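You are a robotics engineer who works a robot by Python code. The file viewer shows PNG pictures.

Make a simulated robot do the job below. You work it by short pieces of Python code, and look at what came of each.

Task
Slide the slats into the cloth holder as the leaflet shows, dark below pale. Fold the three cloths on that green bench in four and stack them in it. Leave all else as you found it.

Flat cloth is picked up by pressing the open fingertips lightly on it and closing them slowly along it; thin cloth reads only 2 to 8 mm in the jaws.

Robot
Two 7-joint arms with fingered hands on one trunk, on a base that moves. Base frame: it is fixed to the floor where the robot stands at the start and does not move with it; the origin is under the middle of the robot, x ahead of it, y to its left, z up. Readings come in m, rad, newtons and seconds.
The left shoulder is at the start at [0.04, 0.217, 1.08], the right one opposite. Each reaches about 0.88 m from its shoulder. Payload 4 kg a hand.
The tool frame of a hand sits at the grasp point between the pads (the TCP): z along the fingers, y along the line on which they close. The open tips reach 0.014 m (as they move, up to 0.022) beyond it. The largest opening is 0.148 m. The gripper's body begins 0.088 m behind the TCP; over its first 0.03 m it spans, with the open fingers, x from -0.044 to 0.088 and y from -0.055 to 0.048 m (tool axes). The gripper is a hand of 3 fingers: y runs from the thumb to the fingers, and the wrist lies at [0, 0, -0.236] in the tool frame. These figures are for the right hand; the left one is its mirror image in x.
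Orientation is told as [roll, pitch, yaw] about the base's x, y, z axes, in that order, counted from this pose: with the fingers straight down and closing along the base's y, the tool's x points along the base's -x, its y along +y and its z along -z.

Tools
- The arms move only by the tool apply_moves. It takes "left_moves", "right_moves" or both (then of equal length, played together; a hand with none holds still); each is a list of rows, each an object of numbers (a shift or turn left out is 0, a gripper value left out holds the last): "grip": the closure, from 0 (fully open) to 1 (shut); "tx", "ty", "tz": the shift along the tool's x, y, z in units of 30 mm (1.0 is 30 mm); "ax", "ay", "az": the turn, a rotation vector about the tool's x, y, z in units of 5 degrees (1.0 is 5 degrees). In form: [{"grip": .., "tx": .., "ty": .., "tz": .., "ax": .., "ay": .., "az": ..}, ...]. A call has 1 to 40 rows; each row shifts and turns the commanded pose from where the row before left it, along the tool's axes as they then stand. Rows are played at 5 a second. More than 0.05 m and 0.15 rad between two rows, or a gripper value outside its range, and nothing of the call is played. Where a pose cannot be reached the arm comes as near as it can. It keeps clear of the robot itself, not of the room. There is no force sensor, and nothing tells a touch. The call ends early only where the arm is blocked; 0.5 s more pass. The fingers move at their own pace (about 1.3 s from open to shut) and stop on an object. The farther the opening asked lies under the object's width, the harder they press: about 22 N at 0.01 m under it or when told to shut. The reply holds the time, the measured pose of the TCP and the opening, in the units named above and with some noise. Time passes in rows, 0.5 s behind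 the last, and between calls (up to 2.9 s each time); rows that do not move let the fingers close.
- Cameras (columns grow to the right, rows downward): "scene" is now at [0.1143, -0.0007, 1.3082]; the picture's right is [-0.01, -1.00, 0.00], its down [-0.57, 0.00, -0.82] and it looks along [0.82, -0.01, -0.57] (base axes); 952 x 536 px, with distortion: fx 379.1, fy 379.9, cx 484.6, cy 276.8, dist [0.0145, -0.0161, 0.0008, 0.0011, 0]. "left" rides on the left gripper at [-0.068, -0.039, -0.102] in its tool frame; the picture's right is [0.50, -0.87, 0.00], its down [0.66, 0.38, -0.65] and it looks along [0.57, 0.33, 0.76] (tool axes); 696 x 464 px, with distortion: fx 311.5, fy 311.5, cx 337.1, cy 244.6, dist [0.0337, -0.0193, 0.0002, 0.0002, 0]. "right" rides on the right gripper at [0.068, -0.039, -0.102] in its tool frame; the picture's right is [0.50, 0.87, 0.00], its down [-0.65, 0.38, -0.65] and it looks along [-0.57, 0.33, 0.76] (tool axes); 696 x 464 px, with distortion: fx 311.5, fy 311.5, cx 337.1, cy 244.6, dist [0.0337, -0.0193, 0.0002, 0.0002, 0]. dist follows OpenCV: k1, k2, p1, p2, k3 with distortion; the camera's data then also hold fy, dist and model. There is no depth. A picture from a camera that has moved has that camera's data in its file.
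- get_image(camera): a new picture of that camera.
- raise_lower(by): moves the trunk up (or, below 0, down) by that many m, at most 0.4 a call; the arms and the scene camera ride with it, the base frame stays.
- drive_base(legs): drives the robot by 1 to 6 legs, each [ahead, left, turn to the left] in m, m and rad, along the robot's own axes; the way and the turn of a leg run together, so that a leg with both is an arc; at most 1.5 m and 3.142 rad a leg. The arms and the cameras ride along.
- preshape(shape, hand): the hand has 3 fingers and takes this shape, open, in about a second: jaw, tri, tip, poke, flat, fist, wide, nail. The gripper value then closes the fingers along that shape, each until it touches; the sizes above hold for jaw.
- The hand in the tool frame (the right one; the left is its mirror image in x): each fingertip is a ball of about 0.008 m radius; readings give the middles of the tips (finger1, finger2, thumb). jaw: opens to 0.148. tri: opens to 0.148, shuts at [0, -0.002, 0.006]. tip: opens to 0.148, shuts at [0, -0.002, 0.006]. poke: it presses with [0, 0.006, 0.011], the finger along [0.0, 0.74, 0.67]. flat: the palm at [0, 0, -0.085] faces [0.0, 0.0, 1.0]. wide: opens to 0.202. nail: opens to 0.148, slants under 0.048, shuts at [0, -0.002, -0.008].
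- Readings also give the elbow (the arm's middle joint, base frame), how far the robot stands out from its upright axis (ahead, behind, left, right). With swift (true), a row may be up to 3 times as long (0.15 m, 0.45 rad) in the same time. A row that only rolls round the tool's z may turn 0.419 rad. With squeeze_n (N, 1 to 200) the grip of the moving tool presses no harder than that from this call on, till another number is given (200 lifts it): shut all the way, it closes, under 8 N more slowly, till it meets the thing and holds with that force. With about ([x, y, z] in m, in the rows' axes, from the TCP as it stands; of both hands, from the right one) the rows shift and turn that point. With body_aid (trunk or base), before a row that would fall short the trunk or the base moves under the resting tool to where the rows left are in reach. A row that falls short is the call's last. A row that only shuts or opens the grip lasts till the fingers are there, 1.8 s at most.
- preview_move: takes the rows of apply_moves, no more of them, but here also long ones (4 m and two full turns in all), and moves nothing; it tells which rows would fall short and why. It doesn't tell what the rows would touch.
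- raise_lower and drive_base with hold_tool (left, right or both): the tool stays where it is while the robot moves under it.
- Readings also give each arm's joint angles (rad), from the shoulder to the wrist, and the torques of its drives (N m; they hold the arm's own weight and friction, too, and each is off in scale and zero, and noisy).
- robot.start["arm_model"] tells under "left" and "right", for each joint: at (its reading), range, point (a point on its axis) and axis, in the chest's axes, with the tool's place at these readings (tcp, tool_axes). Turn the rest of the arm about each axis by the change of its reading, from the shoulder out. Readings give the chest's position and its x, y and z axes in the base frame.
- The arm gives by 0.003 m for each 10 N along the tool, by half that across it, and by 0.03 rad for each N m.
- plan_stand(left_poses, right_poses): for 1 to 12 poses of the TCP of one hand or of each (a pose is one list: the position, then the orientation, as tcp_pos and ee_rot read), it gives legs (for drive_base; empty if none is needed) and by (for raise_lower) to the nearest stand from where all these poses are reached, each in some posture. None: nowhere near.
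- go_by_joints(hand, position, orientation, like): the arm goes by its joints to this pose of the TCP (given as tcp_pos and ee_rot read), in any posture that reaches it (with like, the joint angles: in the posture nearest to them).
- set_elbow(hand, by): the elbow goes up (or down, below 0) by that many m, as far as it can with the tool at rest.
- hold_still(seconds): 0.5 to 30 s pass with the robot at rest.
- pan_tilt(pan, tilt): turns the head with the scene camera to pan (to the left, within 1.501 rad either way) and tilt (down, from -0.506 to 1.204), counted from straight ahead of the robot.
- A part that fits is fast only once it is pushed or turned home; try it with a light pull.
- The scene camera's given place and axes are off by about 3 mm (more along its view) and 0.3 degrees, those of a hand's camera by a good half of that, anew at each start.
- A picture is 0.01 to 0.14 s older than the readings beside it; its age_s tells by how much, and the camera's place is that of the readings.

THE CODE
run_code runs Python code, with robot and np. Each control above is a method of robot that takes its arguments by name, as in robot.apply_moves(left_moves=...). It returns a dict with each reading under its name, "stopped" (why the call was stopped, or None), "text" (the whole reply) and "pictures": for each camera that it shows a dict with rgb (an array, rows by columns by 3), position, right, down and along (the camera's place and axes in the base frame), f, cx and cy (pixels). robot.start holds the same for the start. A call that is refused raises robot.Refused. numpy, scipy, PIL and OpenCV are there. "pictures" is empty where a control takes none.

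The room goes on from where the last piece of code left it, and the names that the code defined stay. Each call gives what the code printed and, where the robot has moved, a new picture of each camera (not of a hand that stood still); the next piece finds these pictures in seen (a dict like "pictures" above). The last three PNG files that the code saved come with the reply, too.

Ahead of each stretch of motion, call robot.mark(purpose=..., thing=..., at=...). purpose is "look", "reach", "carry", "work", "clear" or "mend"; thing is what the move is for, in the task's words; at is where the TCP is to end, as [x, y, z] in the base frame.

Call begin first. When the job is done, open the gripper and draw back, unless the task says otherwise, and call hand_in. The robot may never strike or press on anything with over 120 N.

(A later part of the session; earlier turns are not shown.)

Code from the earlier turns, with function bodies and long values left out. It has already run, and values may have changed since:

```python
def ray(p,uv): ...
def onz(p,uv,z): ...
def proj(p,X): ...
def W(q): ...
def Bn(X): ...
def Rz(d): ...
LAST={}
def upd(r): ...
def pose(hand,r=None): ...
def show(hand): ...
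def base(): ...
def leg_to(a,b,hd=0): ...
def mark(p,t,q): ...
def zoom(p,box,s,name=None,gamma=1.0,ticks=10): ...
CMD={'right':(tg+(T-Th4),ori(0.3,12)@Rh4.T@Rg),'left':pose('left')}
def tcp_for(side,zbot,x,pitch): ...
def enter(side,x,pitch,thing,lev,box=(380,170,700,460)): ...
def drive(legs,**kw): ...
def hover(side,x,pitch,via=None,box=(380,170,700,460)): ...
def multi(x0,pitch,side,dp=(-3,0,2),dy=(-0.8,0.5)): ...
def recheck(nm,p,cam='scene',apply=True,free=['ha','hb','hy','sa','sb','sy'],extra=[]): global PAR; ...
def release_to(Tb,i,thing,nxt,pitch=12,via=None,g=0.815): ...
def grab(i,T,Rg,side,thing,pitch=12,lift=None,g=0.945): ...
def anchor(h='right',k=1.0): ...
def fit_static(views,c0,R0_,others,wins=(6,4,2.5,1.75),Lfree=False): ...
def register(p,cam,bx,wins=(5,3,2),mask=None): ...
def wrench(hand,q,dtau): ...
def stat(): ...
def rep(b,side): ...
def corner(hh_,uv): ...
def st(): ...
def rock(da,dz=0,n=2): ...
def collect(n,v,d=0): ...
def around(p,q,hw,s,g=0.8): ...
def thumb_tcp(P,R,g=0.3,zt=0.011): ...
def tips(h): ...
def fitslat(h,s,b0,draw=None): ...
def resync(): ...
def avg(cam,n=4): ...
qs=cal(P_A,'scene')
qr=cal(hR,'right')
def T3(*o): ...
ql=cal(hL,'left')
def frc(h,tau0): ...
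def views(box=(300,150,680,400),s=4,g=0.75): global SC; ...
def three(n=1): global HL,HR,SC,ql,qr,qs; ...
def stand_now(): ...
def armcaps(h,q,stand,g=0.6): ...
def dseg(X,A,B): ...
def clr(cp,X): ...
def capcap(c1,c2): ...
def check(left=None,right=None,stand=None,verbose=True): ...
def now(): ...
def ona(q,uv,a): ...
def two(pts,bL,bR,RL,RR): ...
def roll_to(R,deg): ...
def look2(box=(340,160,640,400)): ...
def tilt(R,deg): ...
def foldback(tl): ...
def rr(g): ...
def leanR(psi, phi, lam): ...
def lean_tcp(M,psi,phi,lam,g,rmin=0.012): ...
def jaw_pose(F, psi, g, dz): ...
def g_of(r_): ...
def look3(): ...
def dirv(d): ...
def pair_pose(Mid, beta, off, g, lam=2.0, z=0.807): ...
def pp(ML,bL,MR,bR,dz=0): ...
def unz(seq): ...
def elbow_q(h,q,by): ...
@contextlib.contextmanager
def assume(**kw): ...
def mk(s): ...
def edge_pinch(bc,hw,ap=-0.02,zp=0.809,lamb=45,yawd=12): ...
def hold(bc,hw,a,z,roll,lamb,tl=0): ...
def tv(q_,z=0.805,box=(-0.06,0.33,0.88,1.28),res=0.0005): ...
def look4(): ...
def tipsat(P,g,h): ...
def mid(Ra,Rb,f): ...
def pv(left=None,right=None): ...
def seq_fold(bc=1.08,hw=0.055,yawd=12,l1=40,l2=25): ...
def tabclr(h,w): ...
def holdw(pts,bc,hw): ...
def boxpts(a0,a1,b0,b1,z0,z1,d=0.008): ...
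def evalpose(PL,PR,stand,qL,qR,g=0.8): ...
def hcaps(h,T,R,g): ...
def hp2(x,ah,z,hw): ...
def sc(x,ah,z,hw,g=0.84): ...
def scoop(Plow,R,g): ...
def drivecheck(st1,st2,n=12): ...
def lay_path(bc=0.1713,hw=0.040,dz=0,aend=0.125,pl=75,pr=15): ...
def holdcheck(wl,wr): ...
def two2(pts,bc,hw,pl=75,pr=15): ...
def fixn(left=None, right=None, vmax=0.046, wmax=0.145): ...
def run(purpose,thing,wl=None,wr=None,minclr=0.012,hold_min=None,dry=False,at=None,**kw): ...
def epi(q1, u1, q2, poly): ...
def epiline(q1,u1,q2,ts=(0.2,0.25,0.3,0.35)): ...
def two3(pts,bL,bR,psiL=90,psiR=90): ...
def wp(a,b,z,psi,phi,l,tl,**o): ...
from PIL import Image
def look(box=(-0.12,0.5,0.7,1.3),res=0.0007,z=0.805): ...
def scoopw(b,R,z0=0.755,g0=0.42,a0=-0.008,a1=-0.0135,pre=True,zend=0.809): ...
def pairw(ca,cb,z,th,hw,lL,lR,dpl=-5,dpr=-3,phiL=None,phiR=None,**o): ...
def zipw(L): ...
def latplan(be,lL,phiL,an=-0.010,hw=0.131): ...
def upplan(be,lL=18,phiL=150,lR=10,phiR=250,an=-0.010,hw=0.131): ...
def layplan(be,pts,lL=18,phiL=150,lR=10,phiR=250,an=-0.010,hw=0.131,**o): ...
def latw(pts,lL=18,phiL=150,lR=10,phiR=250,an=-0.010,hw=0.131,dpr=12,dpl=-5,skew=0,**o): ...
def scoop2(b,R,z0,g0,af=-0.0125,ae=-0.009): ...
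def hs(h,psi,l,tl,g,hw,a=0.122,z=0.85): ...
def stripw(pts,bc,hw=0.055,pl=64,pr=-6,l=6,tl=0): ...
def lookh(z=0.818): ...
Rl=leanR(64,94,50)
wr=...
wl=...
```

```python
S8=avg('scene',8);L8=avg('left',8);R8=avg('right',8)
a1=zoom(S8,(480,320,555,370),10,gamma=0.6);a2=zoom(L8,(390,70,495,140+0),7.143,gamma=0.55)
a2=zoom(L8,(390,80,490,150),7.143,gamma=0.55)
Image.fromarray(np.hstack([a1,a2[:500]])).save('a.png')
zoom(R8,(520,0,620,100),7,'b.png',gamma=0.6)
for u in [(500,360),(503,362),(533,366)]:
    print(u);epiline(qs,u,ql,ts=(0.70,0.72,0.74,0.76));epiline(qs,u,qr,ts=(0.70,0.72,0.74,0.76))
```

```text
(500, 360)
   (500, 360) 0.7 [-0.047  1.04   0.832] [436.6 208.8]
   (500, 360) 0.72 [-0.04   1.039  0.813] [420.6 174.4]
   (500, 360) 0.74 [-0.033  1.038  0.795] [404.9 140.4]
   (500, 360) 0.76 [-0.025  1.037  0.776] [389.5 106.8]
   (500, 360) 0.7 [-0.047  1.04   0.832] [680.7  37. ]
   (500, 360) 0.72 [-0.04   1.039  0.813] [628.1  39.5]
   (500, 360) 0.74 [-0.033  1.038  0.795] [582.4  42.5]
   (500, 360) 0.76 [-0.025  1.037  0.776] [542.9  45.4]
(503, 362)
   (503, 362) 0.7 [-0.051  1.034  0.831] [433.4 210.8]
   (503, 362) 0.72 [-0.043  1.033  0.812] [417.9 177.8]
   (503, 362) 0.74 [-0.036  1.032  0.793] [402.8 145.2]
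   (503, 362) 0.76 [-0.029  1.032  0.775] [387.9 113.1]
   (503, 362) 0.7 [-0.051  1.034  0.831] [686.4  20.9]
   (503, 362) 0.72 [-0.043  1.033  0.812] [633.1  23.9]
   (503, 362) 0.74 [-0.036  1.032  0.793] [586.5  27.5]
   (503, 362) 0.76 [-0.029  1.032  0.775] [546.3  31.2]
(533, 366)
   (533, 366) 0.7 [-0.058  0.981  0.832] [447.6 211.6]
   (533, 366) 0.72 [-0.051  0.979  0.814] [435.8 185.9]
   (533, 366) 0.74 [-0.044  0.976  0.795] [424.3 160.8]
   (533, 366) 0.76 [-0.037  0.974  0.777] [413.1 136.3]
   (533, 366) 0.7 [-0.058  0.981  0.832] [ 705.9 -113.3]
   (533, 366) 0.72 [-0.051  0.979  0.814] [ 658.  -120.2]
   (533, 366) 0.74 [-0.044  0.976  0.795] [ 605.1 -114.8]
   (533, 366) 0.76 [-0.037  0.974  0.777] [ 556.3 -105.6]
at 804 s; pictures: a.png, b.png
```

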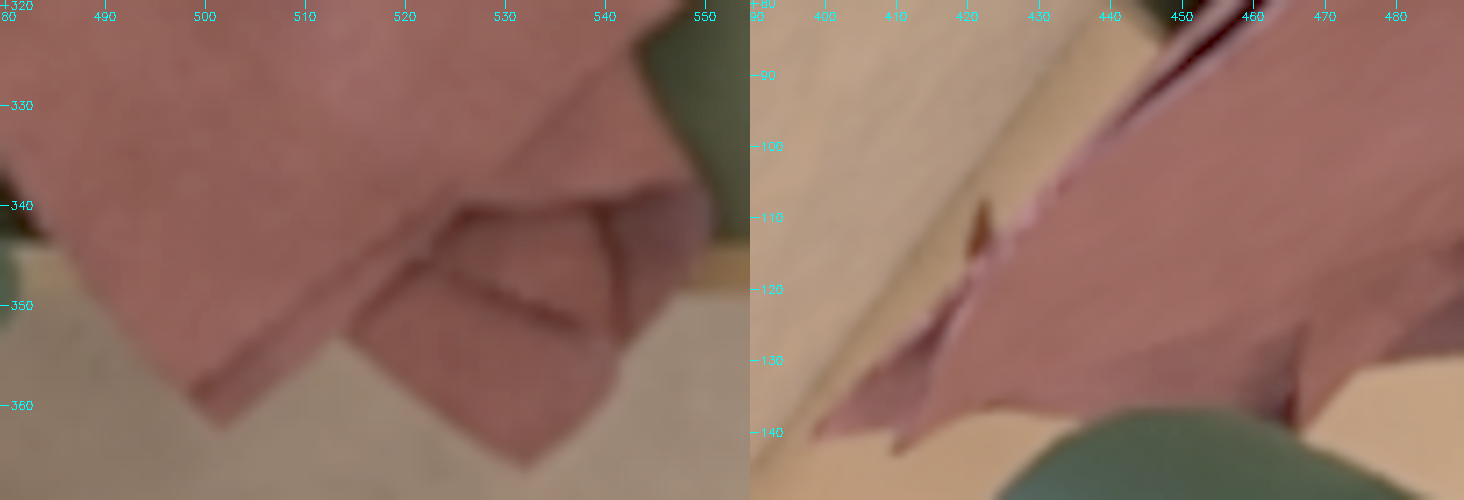

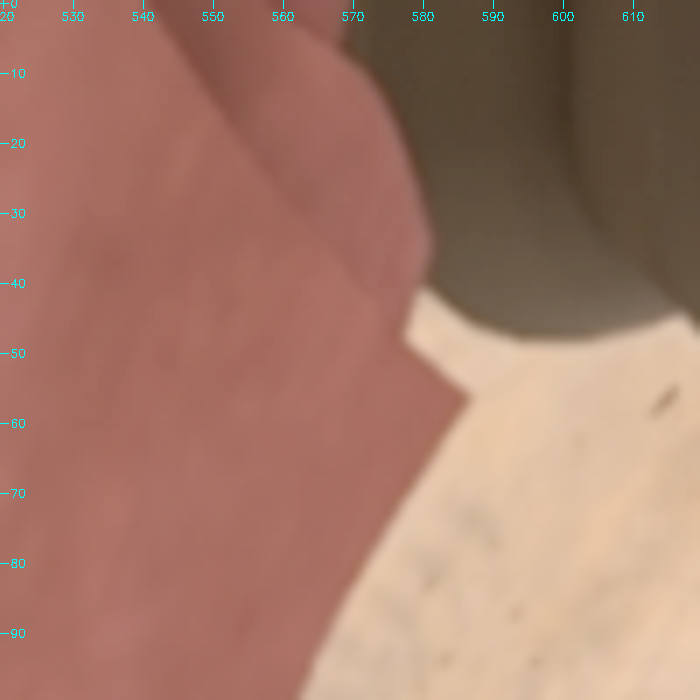

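```python
Rl2=leanR(95,125,60)
b_=1.040
wl=[(scoop((-0.04,1.06,0.774),Rl2,0.47),Rl2,dict(n=4,g=0.47)),(scoop((-0.016,b_,0.775),Rl2,0.47),Rl2,dict(n=2)),(scoop((-0.0145,b_,0.80),Rl2,0.58),Rl2,dict(n=2,g=0.58)),(scoop((-0.013,b_,0.812),Rl2,0.78),Rl2,dict(n=2,g=0.78)),(scoop((-0.012,b_,0.818),Rl2,1.0),Rl2,dict(n=3,g=1.0)),(None,None,dict(n=2))]
print(tabclr('left',wl))
print(run('mend','pink cloth',wl,None))
zoom(HL,(240,80,480,300),4,'a.png',gamma=0.6,ticks=20);look(box=(-0.1,0.3,0.85,1.2),res=0.0005)
```

```text
[0.024 0.023 0.025 0.026 0.02  0.008 0.007 0.007 0.007 0.009 0.01  0.011 0.013 0.013 0.013]
15 rows; min {'L-tote': (0.109, 0), 'L-leaf': (0.204, 5), 'R-leaf': (0.089, 0), 'R-tote': (0.233, 0), 'L-R': (0.065, 7), 'ikL': (-0.0, 1), 'ikR': (0.0, 0), 'jmL': (0.039, 7), 'jmR': (0.469, 0)} q [ 0.    0.37 -0.69  1.94 -2.78  0.79  0.52] [ 1.33  0.15 -1.91  0.86  2.39 -1.52 -1.01]
left [-0.011   1.0454  0.8297] [-40.79  48.7   75.83] gap 0.0002 q [ 0.05  0.43 -0.77  1.96 -2.82  0.75  0.65]
   err mm [1.7 4.4 1.8] deg [-0.09  0.09 -0.14]
True
at 808 s; pictures: scene, left, a.png, b.png
```

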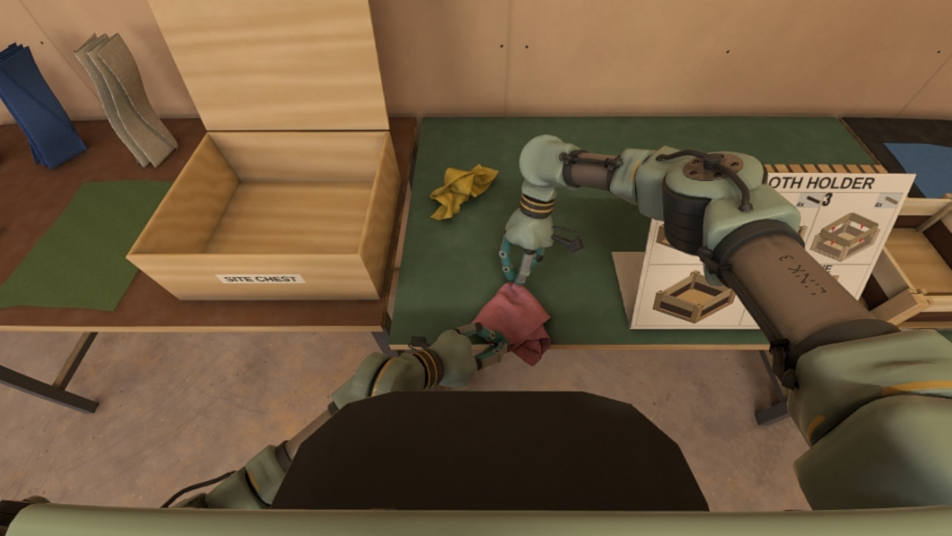

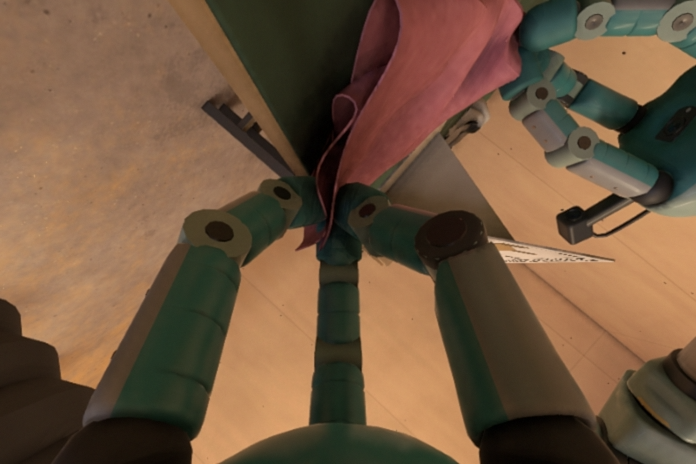

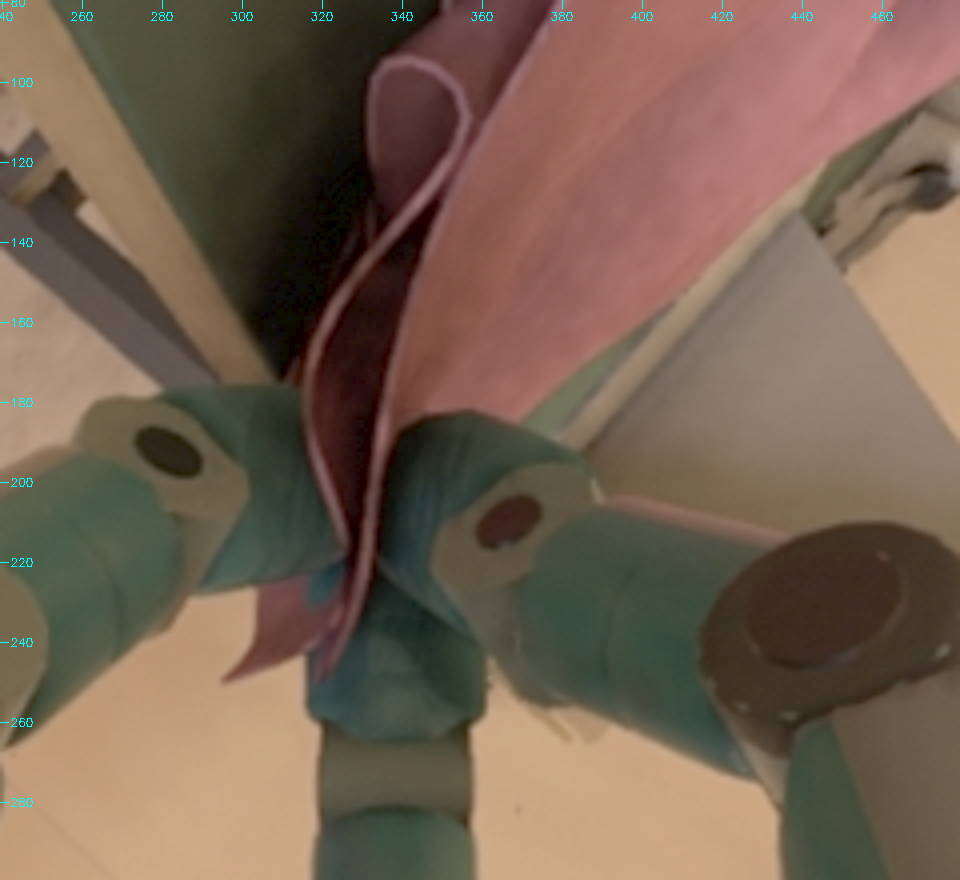

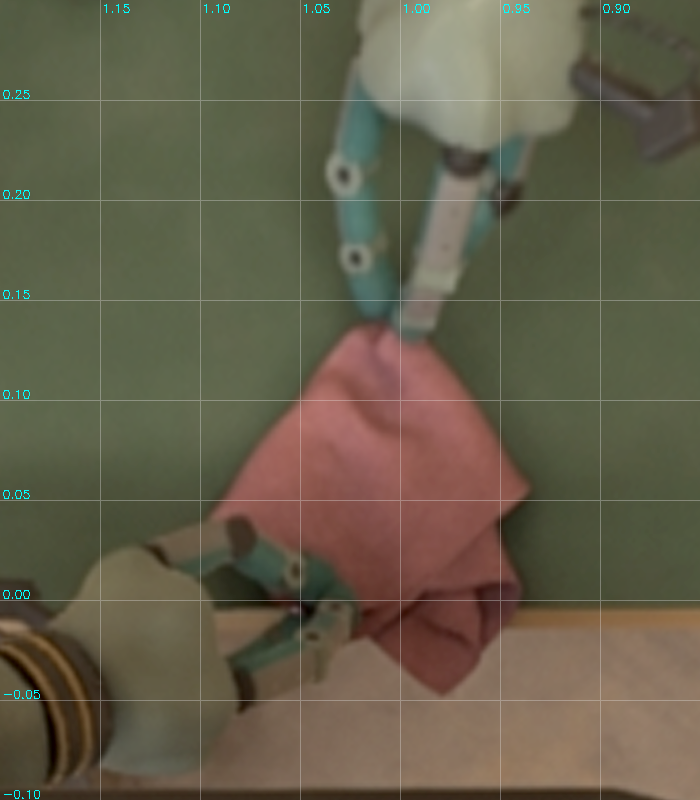

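```python
wr=[((0.133,1.0,0.85),None,dict(n=4,g=0.42)),((0.14,0.985,0.90),leanR(30,270,12),dict(n=3)),((0.08,0.92,1.02),leanR(30,270,35),dict(n=4)),((0.04,0.87,1.10),leanR(30,270,55),dict(n=3,g=0.55)),((0.02,0.865,1.14),leanR(30,270,68),dict(n=3,g=0.6))]
wl=[(None,None,dict(n=4)),((-0.012,1.055,0.85),leanR(95,112,52),dict(n=3)),((0.01,1.08,0.97),leanR(105,100,45),dict(n=4)),((0.03,1.10,1.09),leanR(122,92,50),dict(n=3)),((0.03,1.10,1.18),leanR(135,88,55),dict(n=3))]
print(run('mend','pink cloth',wl,wr))
upd(robot.hold_still(seconds=1.5));three(3)
zoom(SC,(400,150,620,370),4,'a.png',gamma=0.7,ticks=20)
```

```text
17 rows; min {'L-tote': (0.088, 10), 'L-leaf': (0.241, 0), 'R-leaf': (0.066, 10), 'R-tote': (0.225, 3), 'L-R': (0.075, 3), 'ikL': (-0.0, 0), 'ikR': (-0.0, 5), 'jmL': (0.045, 0), 'jmR': (0.075, 16)} q [ 0.92  0.48 -0.45  2.01 -2.08  1.91  1.41] [ 0.94  1.2  -0.94  1.87  2.79 -1.25 -1.4 ]
left [0.03   1.104  1.1806] [ 46.21  33.91 150.06] gap 0.0002 q [ 0.93  0.5  -0.45  2.03 -2.06  1.9   1.43]
   err mm [0.  4.  0.6] deg [0.05 0.03 0.22]
right [0.0179 0.8654 1.1392] [ 65.21 -27.72  11.78] gap 0.0598 q [ 1.13  1.25 -1.19  1.9   2.85 -1.16 -1.52]
   err mm [-2.1  0.4 -0.8] deg [ 0.21 -0.06 -0.32]
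True
at 817 s; pictures: scene, right, left, a.png
```

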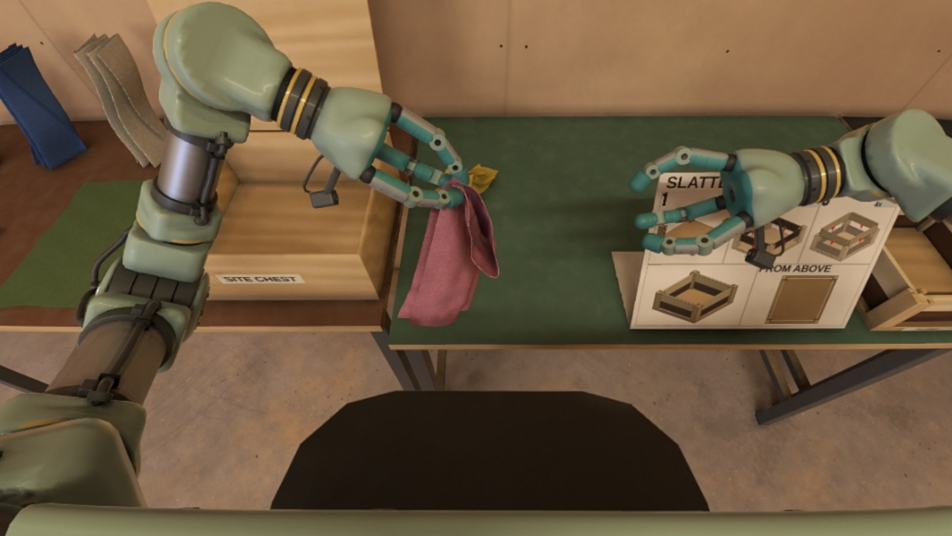

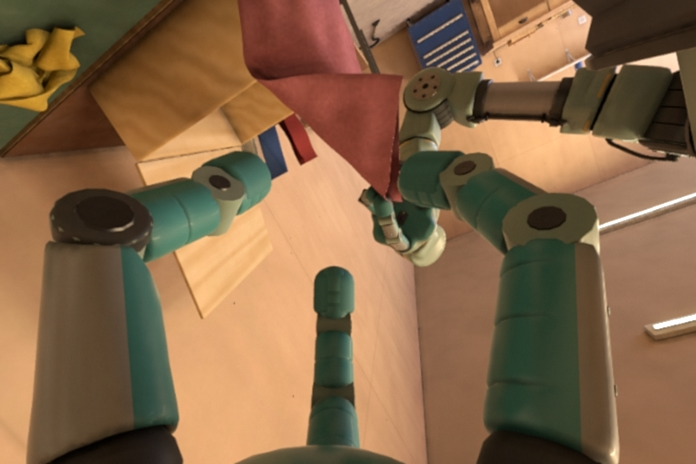

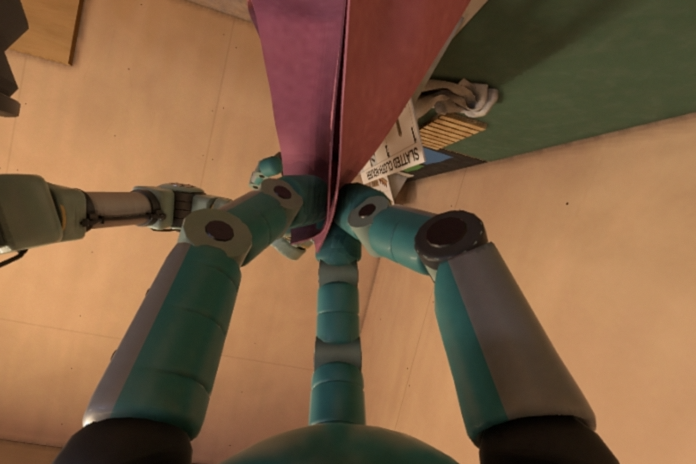

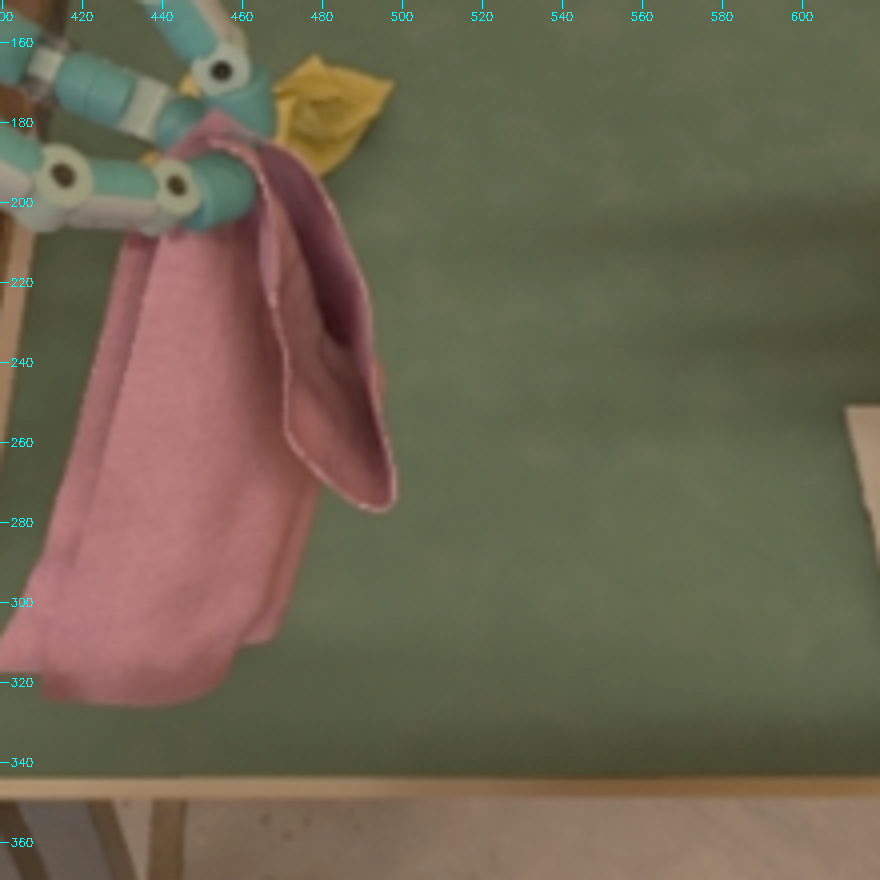

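```python
print('tip',T3((qs,(496,276)),(qr,(402,76))))
zoom(HR,(220,0,440,220),4,'a.png',gamma=0.6,ticks=20)
for u in[(498,265),(493,240),(488,210),(475,187)]: print('outer',u,epi(qs,u,qr,[(402,76),(400,120),(397,195)]))
for u in[(485,274),(472,258),(470,235),(466,210)]: print('inner',u,epi(qs,u,qr,[(402,76),(400,120),(397,195)]))
for u in[(370,74),(320,73),(260,80)]: epiline(qr,u,qs,ts=(0.26,0.28,0.30,0.32,0.34))
```

```text
tip (array([-0.0353,  1.0505,  1.0831]), [array([0. , 0.4]), array([-0.3,  0.5])])
outer (498, 265) (array([-0.0284,  1.0483,  1.0982]), np.float64(0.4))
outer (493, 240) (array([-0.0132,  1.0549,  1.1285]), np.float64(0.5))
outer (488, 210) (array([0.0033, 1.0611, 1.1625]), np.float64(0.4))
outer (475, 187) (array([0.0168, 1.0758, 1.185 ]), np.float64(7.9))
inner (485, 274) (array([-0.0338,  1.0646,  1.0862]), np.float64(0.1))
inner (472, 258) (array([-0.0239,  1.0806,  1.1066]), np.float64(0.3))
inner (470, 235) (array([-0.0102,  1.0825,  1.1341]), np.float64(0.3))
inner (466, 210) (array([0.0035, 1.0865, 1.1622]), np.float64(0.2))
   (370, 74) 0.26 [-0.014  1.004  1.075] [531.  266.5]
   (370, 74) 0.28 [-0.014  1.024  1.072] [515.8 267.4]
   (370, 74) 0.3 [-0.013  1.044  1.069] [500.8 268.2]
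   (370, 74) 0.32 [-0.012  1.063  1.066] [485.9 269.1]
   (370, 74) 0.34 [-0.012  1.083  1.063] [471.3 269.9]
   (320, 73) 0.26 [0.017 0.998 1.058] [532.8 255.5]
   (320, 73) 0.28 [0.02  1.017 1.054] [518.7 255.6]
   (320, 73) 0.3 [0.023 1.036 1.049] [504.9 255.6]
   (320, 73) 0.32 [0.026 1.056 1.045] [491.3 255.7]
   (320, 73) 0.34 [0.029 1.075 1.041] [478.  255.8]
   (260, 80) 0.26 [0.055 0.985 1.043] [538.9 240.6]
   (260, 80) 0.28 [0.062 1.003 1.038] [526.1 239.8]
   (260, 80) 0.3 [0.068 1.021 1.032] [513.6 239. ]
   (260, 80) 0.32 [0.074 1.04  1.027] [501.5 238.2]
   (260, 80) 0.34 [0.08  1.058 1.022] [489.7 237.4]
at 817 s; pictures: a.png
```

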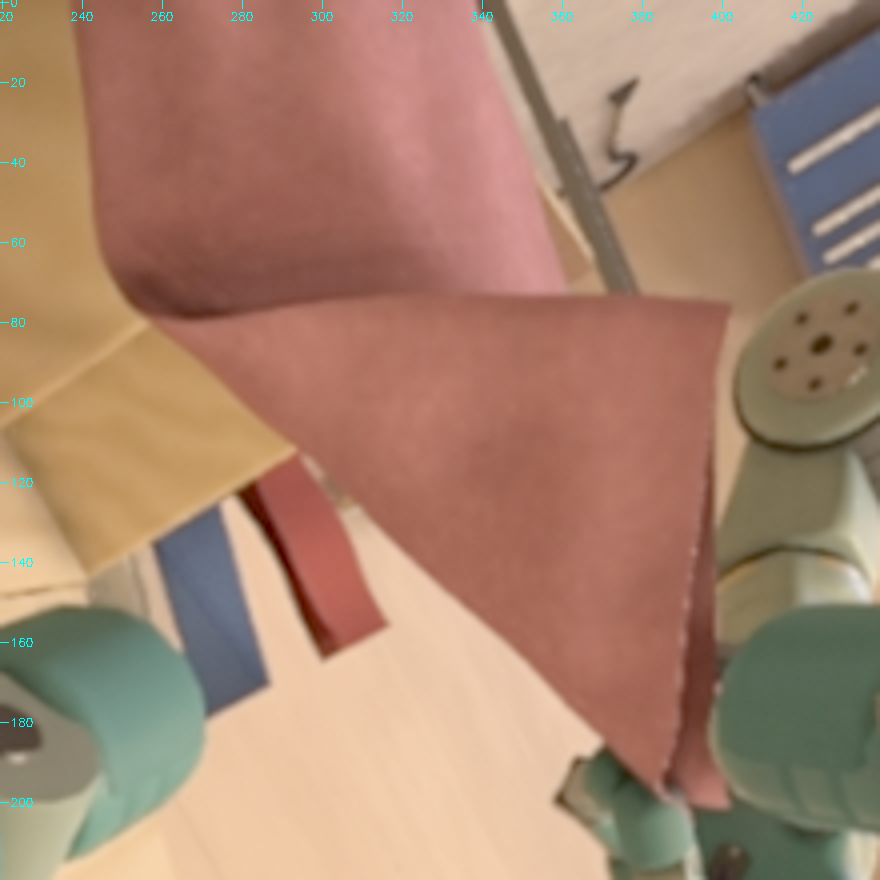

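```python
TL,RL=pose('left');rel=np.array([-0.0353,1.0505,1.0831])-TL
def flapplan(rot,PL,lean,dphi=0):
    Rr_=Rz(rot);tip=np.array(PL)+Rr_@rel;bis=Rr_@np.array([0.95,0.12,0.31]);phi=185+rot+dphi
    R_=leanR(phi-240,phi,lean);P=tip+0.022*bis-R_@np.array([0,0,0.006])
    wl=[((TL+PL)/2,Rz(rot/2)@RL,dict(n=4)),(np.array(PL),Rr_@RL,dict(n=4))]
    pre=P-R_[:,2]*0.07
    wr=[((CMD['right'][0]+pre)/2+[-0.02,-0.02,0],mid(CMD['right'][1],R_,0.5),dict(n=4)),(pre,R_,dict(n=4,g=0.62))]
    return wl,wr,P,R_
for rot in(20,35,50):
  for PL in([0.15,1.10,1.19],[0.10,1.10,1.17]):
    for lean in(40,55):
        wl,wr,P,R_=flapplan(rot,PL,lean);wl.append((None,None,dict(n=2)));wr.append((P,R_,dict(n=2)));fixn(wl,wr);o=check(wl,wr,verbose=False);print(rot,PL,lean,len(o),o.min(0).round(3),o[-1,7:].round(2))
```

```text
20 [0.15, 1.1, 1.19] 40 12 [ 0.172  0.323  0.133  0.247  0.05  -0.    -0.     0.525  0.1  ] [0.57 0.38]
20 [0.15, 1.1, 1.19] 55 10 [ 0.172  0.323  0.134  0.247  0.06  -0.    -0.034  0.53   0.108] [0.57 0.23]
20 [0.1, 1.1, 1.17] 40 12 [ 0.169  0.324  0.136  0.24   0.05  -0.    -0.024  0.504  0.048] [0.51 0.21]
20 [0.1, 1.1, 1.17] 55 10 [ 0.169  0.324  0.138  0.24   0.045 -0.    -0.058  0.504  0.052] [0.51 0.08]
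35 [0.15, 1.1, 1.19] 40 10 [ 0.167  0.322  0.13   0.255  0.05  -0.    -0.     0.305  0.188] [0.31 0.48]
35 [0.15, 1.1, 1.19] 55 10 [ 0.167  0.322  0.129  0.255  0.06  -0.    -0.     0.305  0.146] [0.31 0.35]
35 [0.1, 1.1, 1.17] 40 10 [ 0.167  0.324  0.134  0.246  0.05  -0.    -0.     0.258  0.117] [0.26 0.3 ]
35 [0.1, 1.1, 1.17] 55 10 [ 0.167  0.324  0.133  0.246  0.06  -0.    -0.014  0.258  0.034] [0.26 0.18]
50 [0.15, 1.1, 1.19] 40 10 [ 0.166  0.321  0.126  0.261  0.05  -0.    -0.     0.109  0.157] [0.11 0.66]
50 [0.15, 1.1, 1.19] 55 10 [ 0.166  0.321  0.124  0.261  0.06  -0.    -0.     0.109  0.125] [0.11 0.55]
50 [0.1, 1.1, 1.17] 40 10 [ 0.167  0.323  0.13   0.251  0.05  -0.    -0.     0.046  0.163] [0.05 0.45]
50 [0.1, 1.1, 1.17] 55 10 [ 0.167  0.323  0.128  0.251  0.06  -0.    -0.     0.046  0.13 ] [0.05 0.36]
at 817 s; pictures: none, as the robot has not moved
```

```python
wl,wr,P,R_=flapplan(35,[0.15,1.10,1.19],50)
print(run('mend','pink cloth',wl,wr),P)
upd(robot.hold_still(seconds=1.5));three(3)
zoom(SC,(420,110,620,310),4.5,'a.png',gamma=0.7,ticks=20)
```

```text
8 rows; min {'L-tote': (0.167, 7), 'L-leaf': (0.322, 7), 'R-leaf': (0.13, 0), 'R-tote': (0.31, 7), 'L-R': (0.072, 7), 'ikL': (-0.0, 7), 'ikR': (-0.0, 1), 'jmL': (0.305, 7), 'jmR': (0.169, 0)} q [ 0.98  0.43 -0.51  1.98 -2.56  1.79  1.89] [ 1.57  0.79 -1.51  2.31  1.25 -1.24  0.82]
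left [0.1514 1.104  1.1894] [  46.44   34.11 -174.64] gap 0.0002 q [ 0.99  0.44 -0.51  2.   -2.55  1.78  1.92]
   err mm [ 1.4  4.  -0.6] deg [-0.1  -0.2   0.17]
right [0.099  0.9964 1.147 ] [ 45.8  -22.38 -29.69] gap 0.0562 q [ 1.54  0.8  -1.46  2.32  1.27 -1.28  0.82]
   err mm [ 1.4 -0.2 -1.7] deg [-0.02  0.17 -0.09]
True [0.1387 1.0311 1.1038]
at 822 s; pictures: scene, right, left, a.png
```

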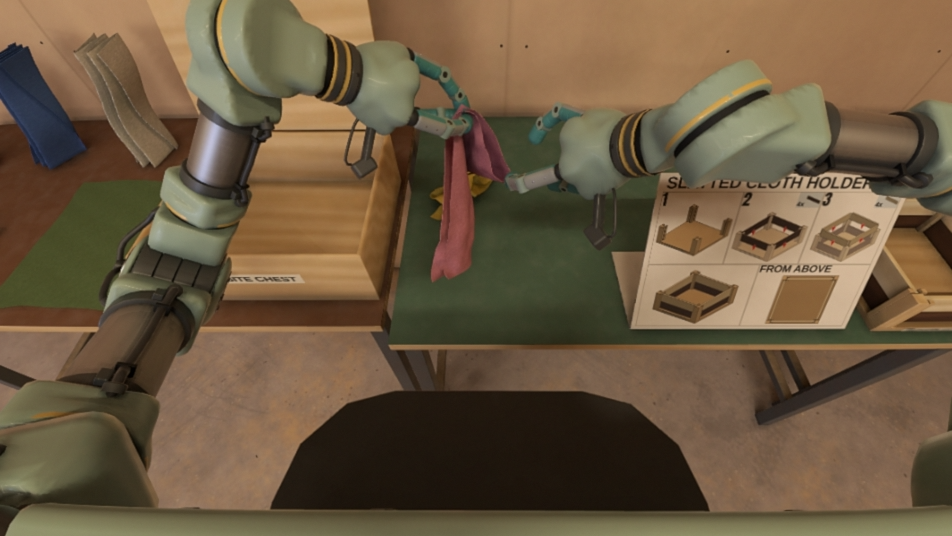

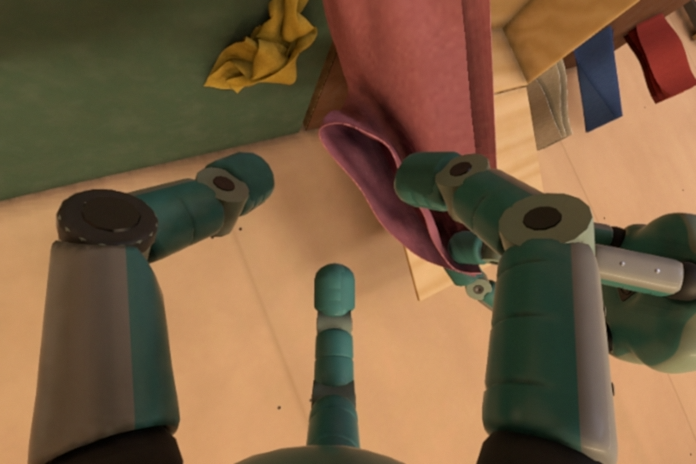

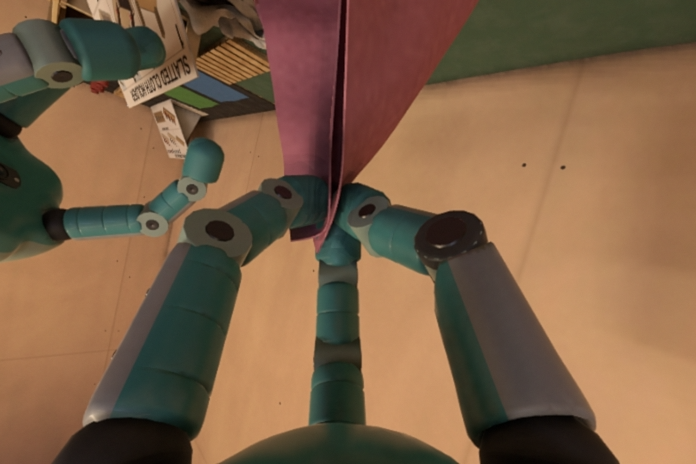

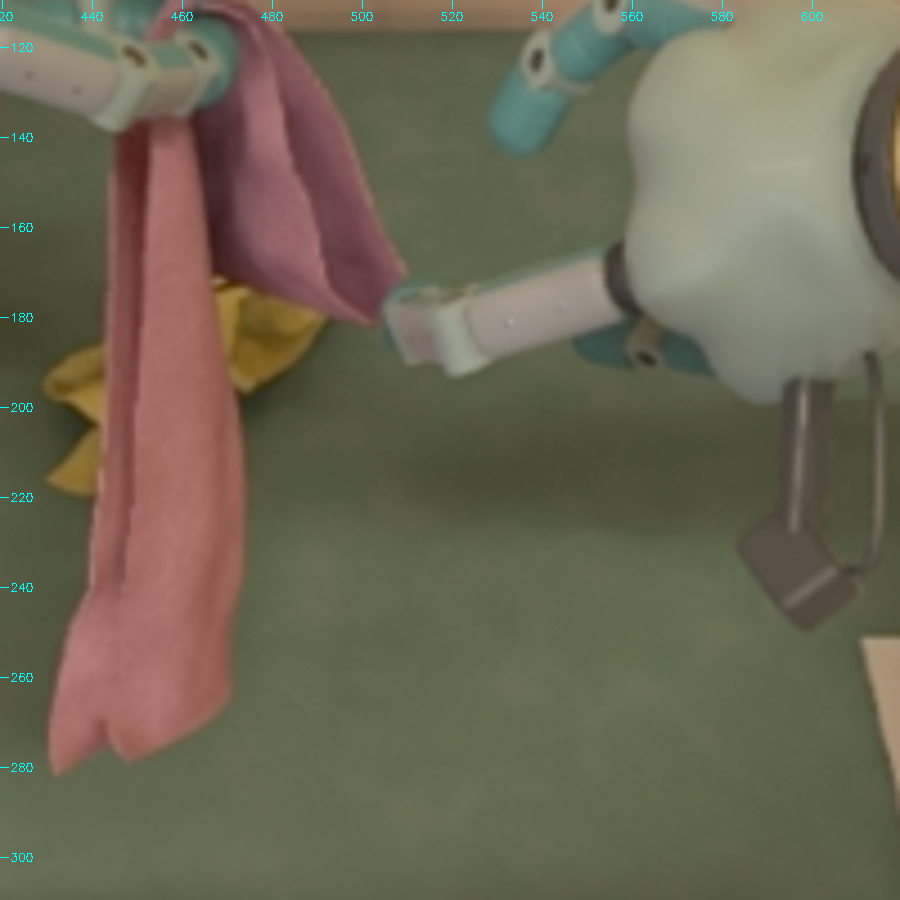

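```python
X,e=T3((qs,(508,179)),(qr,(321,128)));print(X,e)
A1=epi(qs,(492,172),qr,[(345,120),(380,135),(398,165)]);A2=epi(qs,(502,157),qr,[(321,135),(350,175),(385,225),(430,262)]);print(A1,A2)
print(epi(qs,(476,167),qr,[(330,114),(345,110),(365,100)]))
T_,R_=pose('right');print('tool coords of tip',(R_.T@(X-T_)).round(3),'inner',(R_.T@(A1[0]-T_)).round(3),'outer',(R_.T@(A2[0]-T_)).round(3),LAST['right_fingertips'])
```

```text
[0.1442 1.0309 1.083 ] [array([-0.1,  0.1]), array([-0.1,  0.4])]
(array([0.1261, 1.0558, 1.1125]), np.float64(0.3)) (array([0.1494, 1.0413, 1.1201]), np.float64(0.2))
(array([0.2268, 1.0822, 1.0366]), np.float64(5.1))
tool coords of tip [ 0.005 -0.012  0.085] inner [0.02  0.024 0.067] outer [-0.008  0.021  0.069] [[0.0308, 0.0178, 0.006], [-0.0308, 0.0177, 0.0062], [0.0004, -0.0359, 0.0064]]
at 822 s; pictures: none, as the robot has not moved
```

```python
e1=(A1[0]+A2[0])/2-X;e1/=np.linalg.norm(e1)
o=Bn(np.array(qs['position']));d=Bn(np.array(qs['position'])+ray(qs,np.array([478,166.])))-o
t=((X-o)@e1)/(d@e1);Pc=o+t*d;e2=Pc-X;print(Pc,np.linalg.norm(e2),proj(qr,W(Pc)));e2/=np.linalg.norm(e2);n_=np.cross(e1,e2);print(e1,e2,n_)
print('tool',(R_.T@e1).round(2),(R_.T@e2).round(2),(R_.T@n_).round(2))
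```

```text
[0.1925 1.0777 1.0675] 0.06904445761608381 [350.14   130.9772]
[-0.1687  0.4616  0.8709] [ 0.6999  0.6782 -0.2239] [-0.694   0.5718 -0.4375]
tool [ 0.02  0.9  -0.43] [-0.16  0.43  0.89] [0.99 0.06 0.15]
at 822 s; pictures: none, as the robot has not moved
```

```python
R2=R_@Rz(-27);Pp=X+0.016*e1+0.018*e2-0.006*R2[:,2]
wr=[(Pp-0.006*n_-0.045*R2[:,2],R2,dict(n=4,g=0.56)),(Pp-0.006*n_,R2,dict(n=3)),(Pp,R2,dict(n=5,g=1.0)),(None,None,dict(n=2))]
print(run('mend','pink cloth',None,wr))
zoom(SC,(420,90,620,290),4.5,'a.png',gamma=0.7,ticks=20)
```

```text
14 rows; min {'L-tote': (0.167, 0), 'L-leaf': (0.326, 0), 'R-leaf': (0.177, 3), 'R-tote': (0.241, 6), 'L-R': (0.03, 7), 'ikL': (0.0, 0), 'ikR': (-0.0, 8), 'jmL': (0.31, 0), 'jmR': (0.232, 0)} q [ 0.99  0.44 -0.51  2.   -2.55  1.78  1.91] [ 1.45  0.62 -1.54  2.07  1.11 -1.17  0.3 ]
right [0.1497 1.0474 1.0967] [ 33.15 -39.96  -5.78] gap 0.0 q [ 1.45  0.62 -1.54  2.1   1.1  -1.18  0.32]
   err mm [-0.8 -0.2 -0. ] deg [ 0.03 -0.08 -0.17]
True
at 831 s; pictures: scene, right, a.png
```

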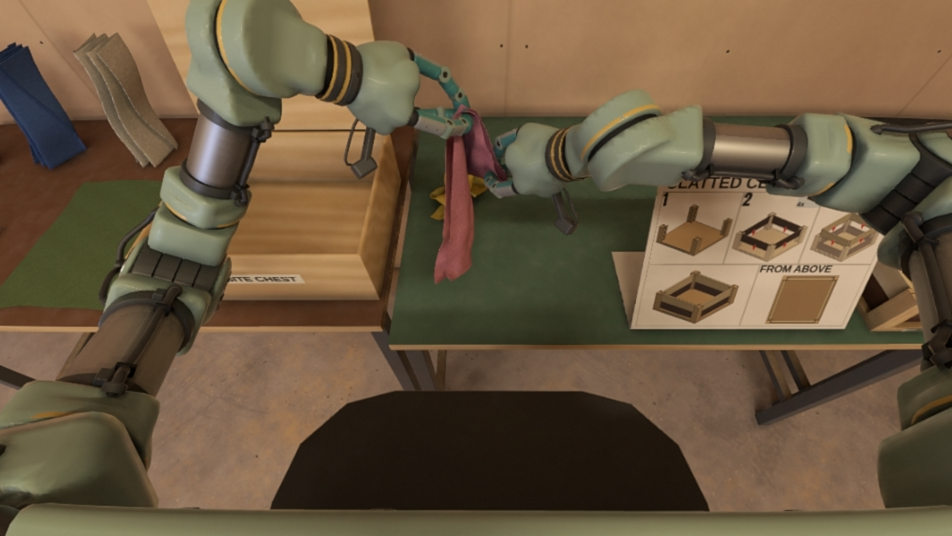

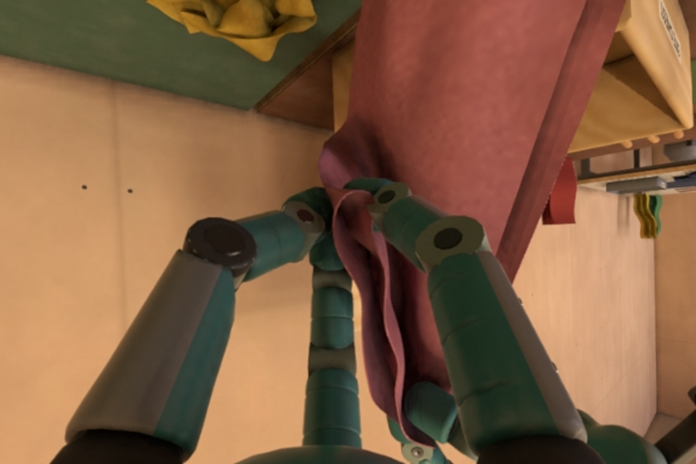

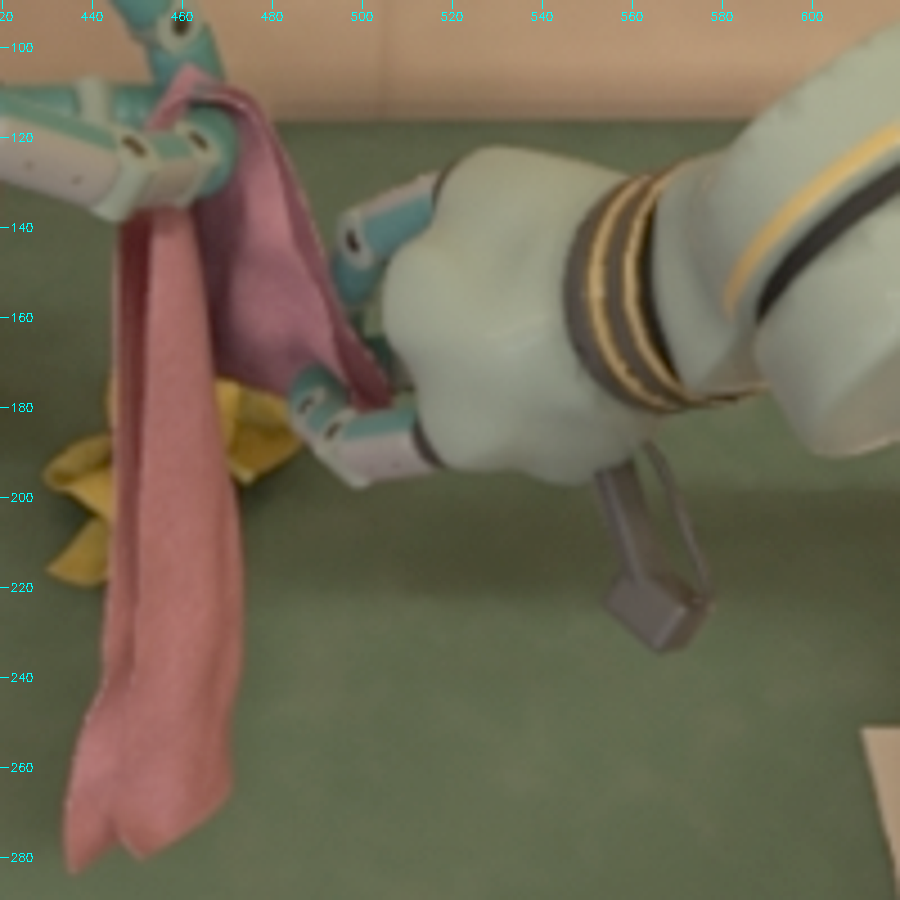

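```python
TL,RL=CMD['left'];TR,RR=CMD['right'];RLe=leanR(90,92,8);RRe=leanR(30,268,8)
wl=[];wr=[]
c0=(TL+TR)/2;d0=TL-TR;c1=np.array([0.02,1.066,1.225]);ang0=np.arctan2(d0[2],d0[1])
for f in(0.25,0.5,0.75,1.0):
    c=c0+(c1-c0)*f;an=ang0*(1-min(1,f*1.33));d=np.array([0,np.cos(an),np.sin(an)])*(0.0535-0.002*f)
    wl.append((c+d,mid(RL,RLe,f),dict(n=3)));wr.append((c-d,mid(RR,RRe,f),dict(n=3)))
print(run('mend','pink cloth',wl,wr))
upd(robot.hold_still(seconds=1.5));three(3)
zoom(SC,(400,150,600,350),4.5,'a.png',gamma=0.7,ticks=20)
```

```text
12 rows; min {'L-tote': (0.176, 0), 'L-leaf': (0.328, 0), 'R-leaf': (0.194, 0), 'R-tote': (0.266, 0), 'L-R': (0.024, 11), 'ikL': (-0.0, 0), 'ikR': (-0.0, 0), 'jmL': (0.391, 0), 'jmR': (0.275, 11)} q [ 1.72  0.42 -1.19  1.86 -2.12  2.28  0.69] [ 2.08  0.45 -1.69  1.85  2.59 -1.7  -0.21]
left [0.0194 1.1202 1.225 ] [-0.41  8.01 89.96] gap 0.0002 q [ 1.73  0.44 -1.18  1.88 -2.11  2.28  0.7 ]
   err mm [-0.6  2.7  0. ] deg [-0.02 -0.13 -0.  ]
right [0.0179 1.0149 1.225 ] [ 7.03 -4.16 29.71] gap 0.0 q [ 2.09  0.45 -1.69  1.87  2.58 -1.69 -0.19]
   err mm [-2.1  0.4  0. ] deg [ 0.17  0.17 -0.03]
True
at 848 s; pictures: scene, right, left, a.png
```

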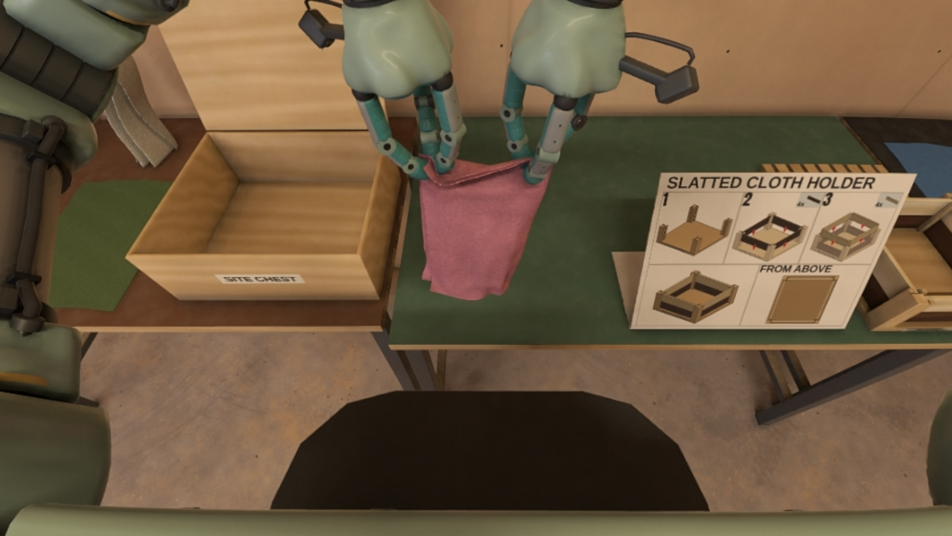

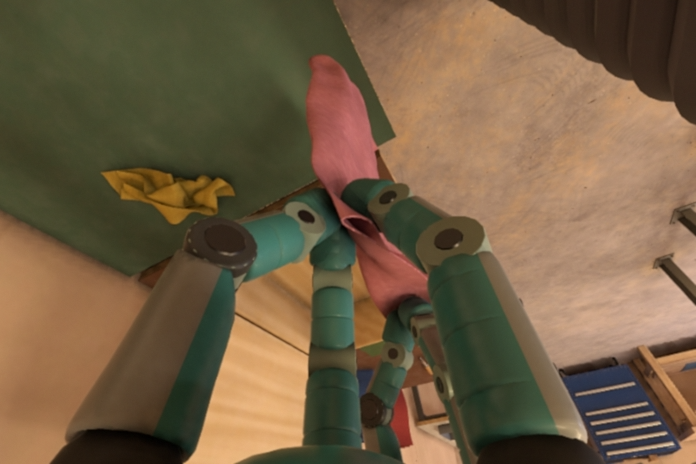

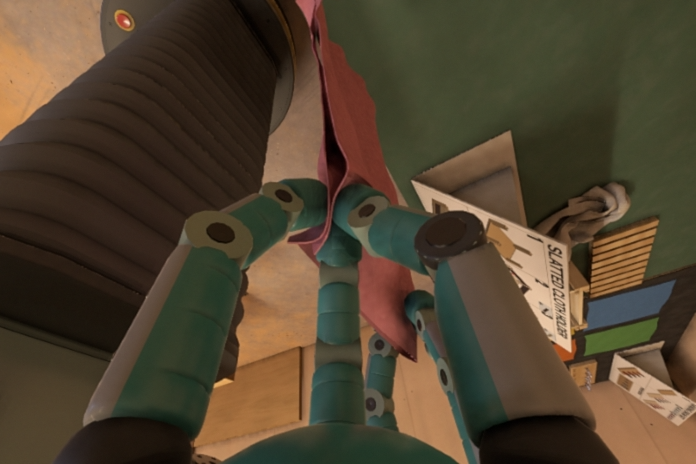

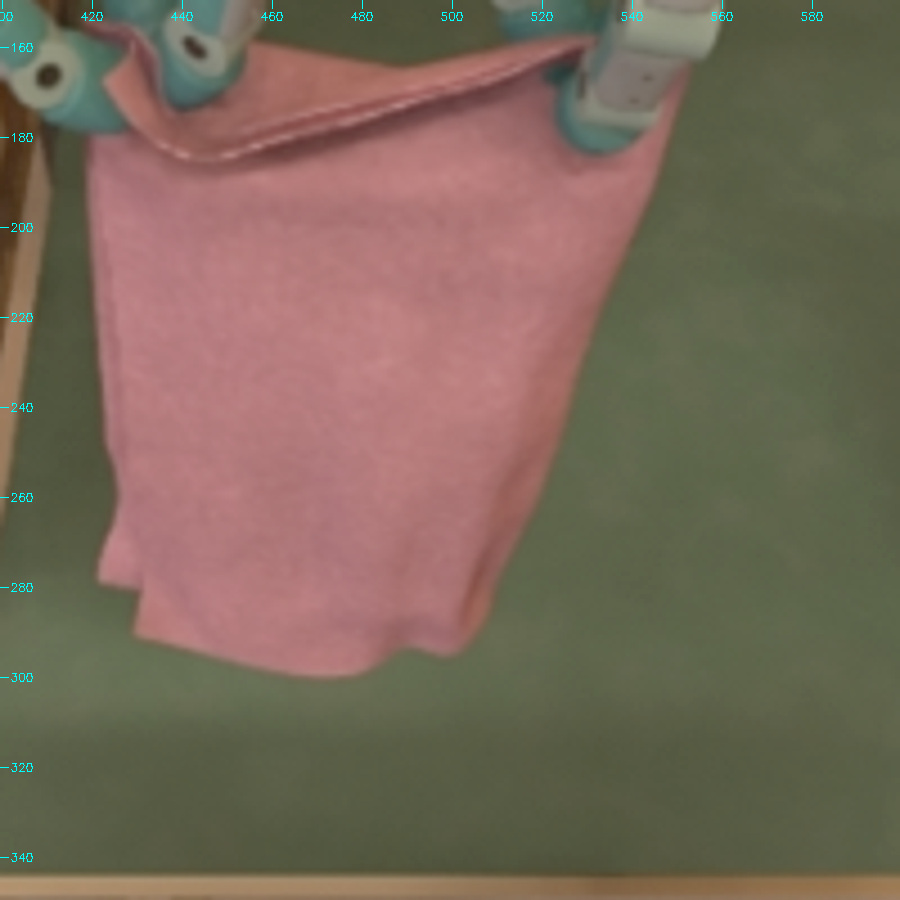

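```python
print(T3((qs,(502,294)),(qr,(318,55))))
for z in(0.94,0.95,0.96): print(z,Bn(onz(qs,np.array([[421,279],[429,291],[475,300]],float),z)).round(3).tolist())
epiline(qs,(421,279),ql,ts=(0.62,0.64,0.66,0.68));epiline(qs,(429,291),ql,ts=(0.62,0.64,0.66,0.68))
zoom(HL,(270,0,400,130),6,'a.png',gamma=0.6)
print(LAST['left_elbow'],LAST['right_elbow'],Bn(np.array(LAST['left_elbow'])),Bn(np.array(LAST['right_elbow'])))
```

```text
(array([0.0303, 1.0372, 0.9323]), [array([0., 0.]), array([-0. ,  0.1])])
0.94 [[0.055, 1.176, 0.94], [0.031, 1.16, 0.94], [0.014, 1.083, 0.94]]
0.95 [[0.049, 1.174, 0.95], [0.025, 1.158, 0.95], [0.008, 1.082, 0.95]]
0.96 [[0.042, 1.172, 0.96], [0.019, 1.157, 0.96], [0.002, 1.082, 0.96]]
   (421, 279) 0.62 [0.034 1.169 0.972] [301.1 -28.7]
   (421, 279) 0.64 [0.045 1.173 0.956] [309.5 -44.9]
   (421, 279) 0.66 [0.055 1.176 0.94 ] [317.6 -60.3]
   (421, 279) 0.68 [0.066 1.179 0.923] [325.4 -75.1]
   (429, 291) 0.62 [0.019 1.157 0.96 ] [295.3  -3.2]
   (429, 291) 0.64 [0.029 1.16  0.944] [303.  -17.9]
   (429, 291) 0.66 [0.039 1.163 0.927] [310.3 -32.1]
   (429, 291) 0.68 [0.05  1.166 0.91 ] [317.4 -45.6]
[1.1665, 0.9978, 1.3511] [0.7596, 0.4328, 1.4515] [-0.0265  1.4048  1.3511] [-0.0637  0.7095  1.4515]
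at 848 s; pictures: a.png
```

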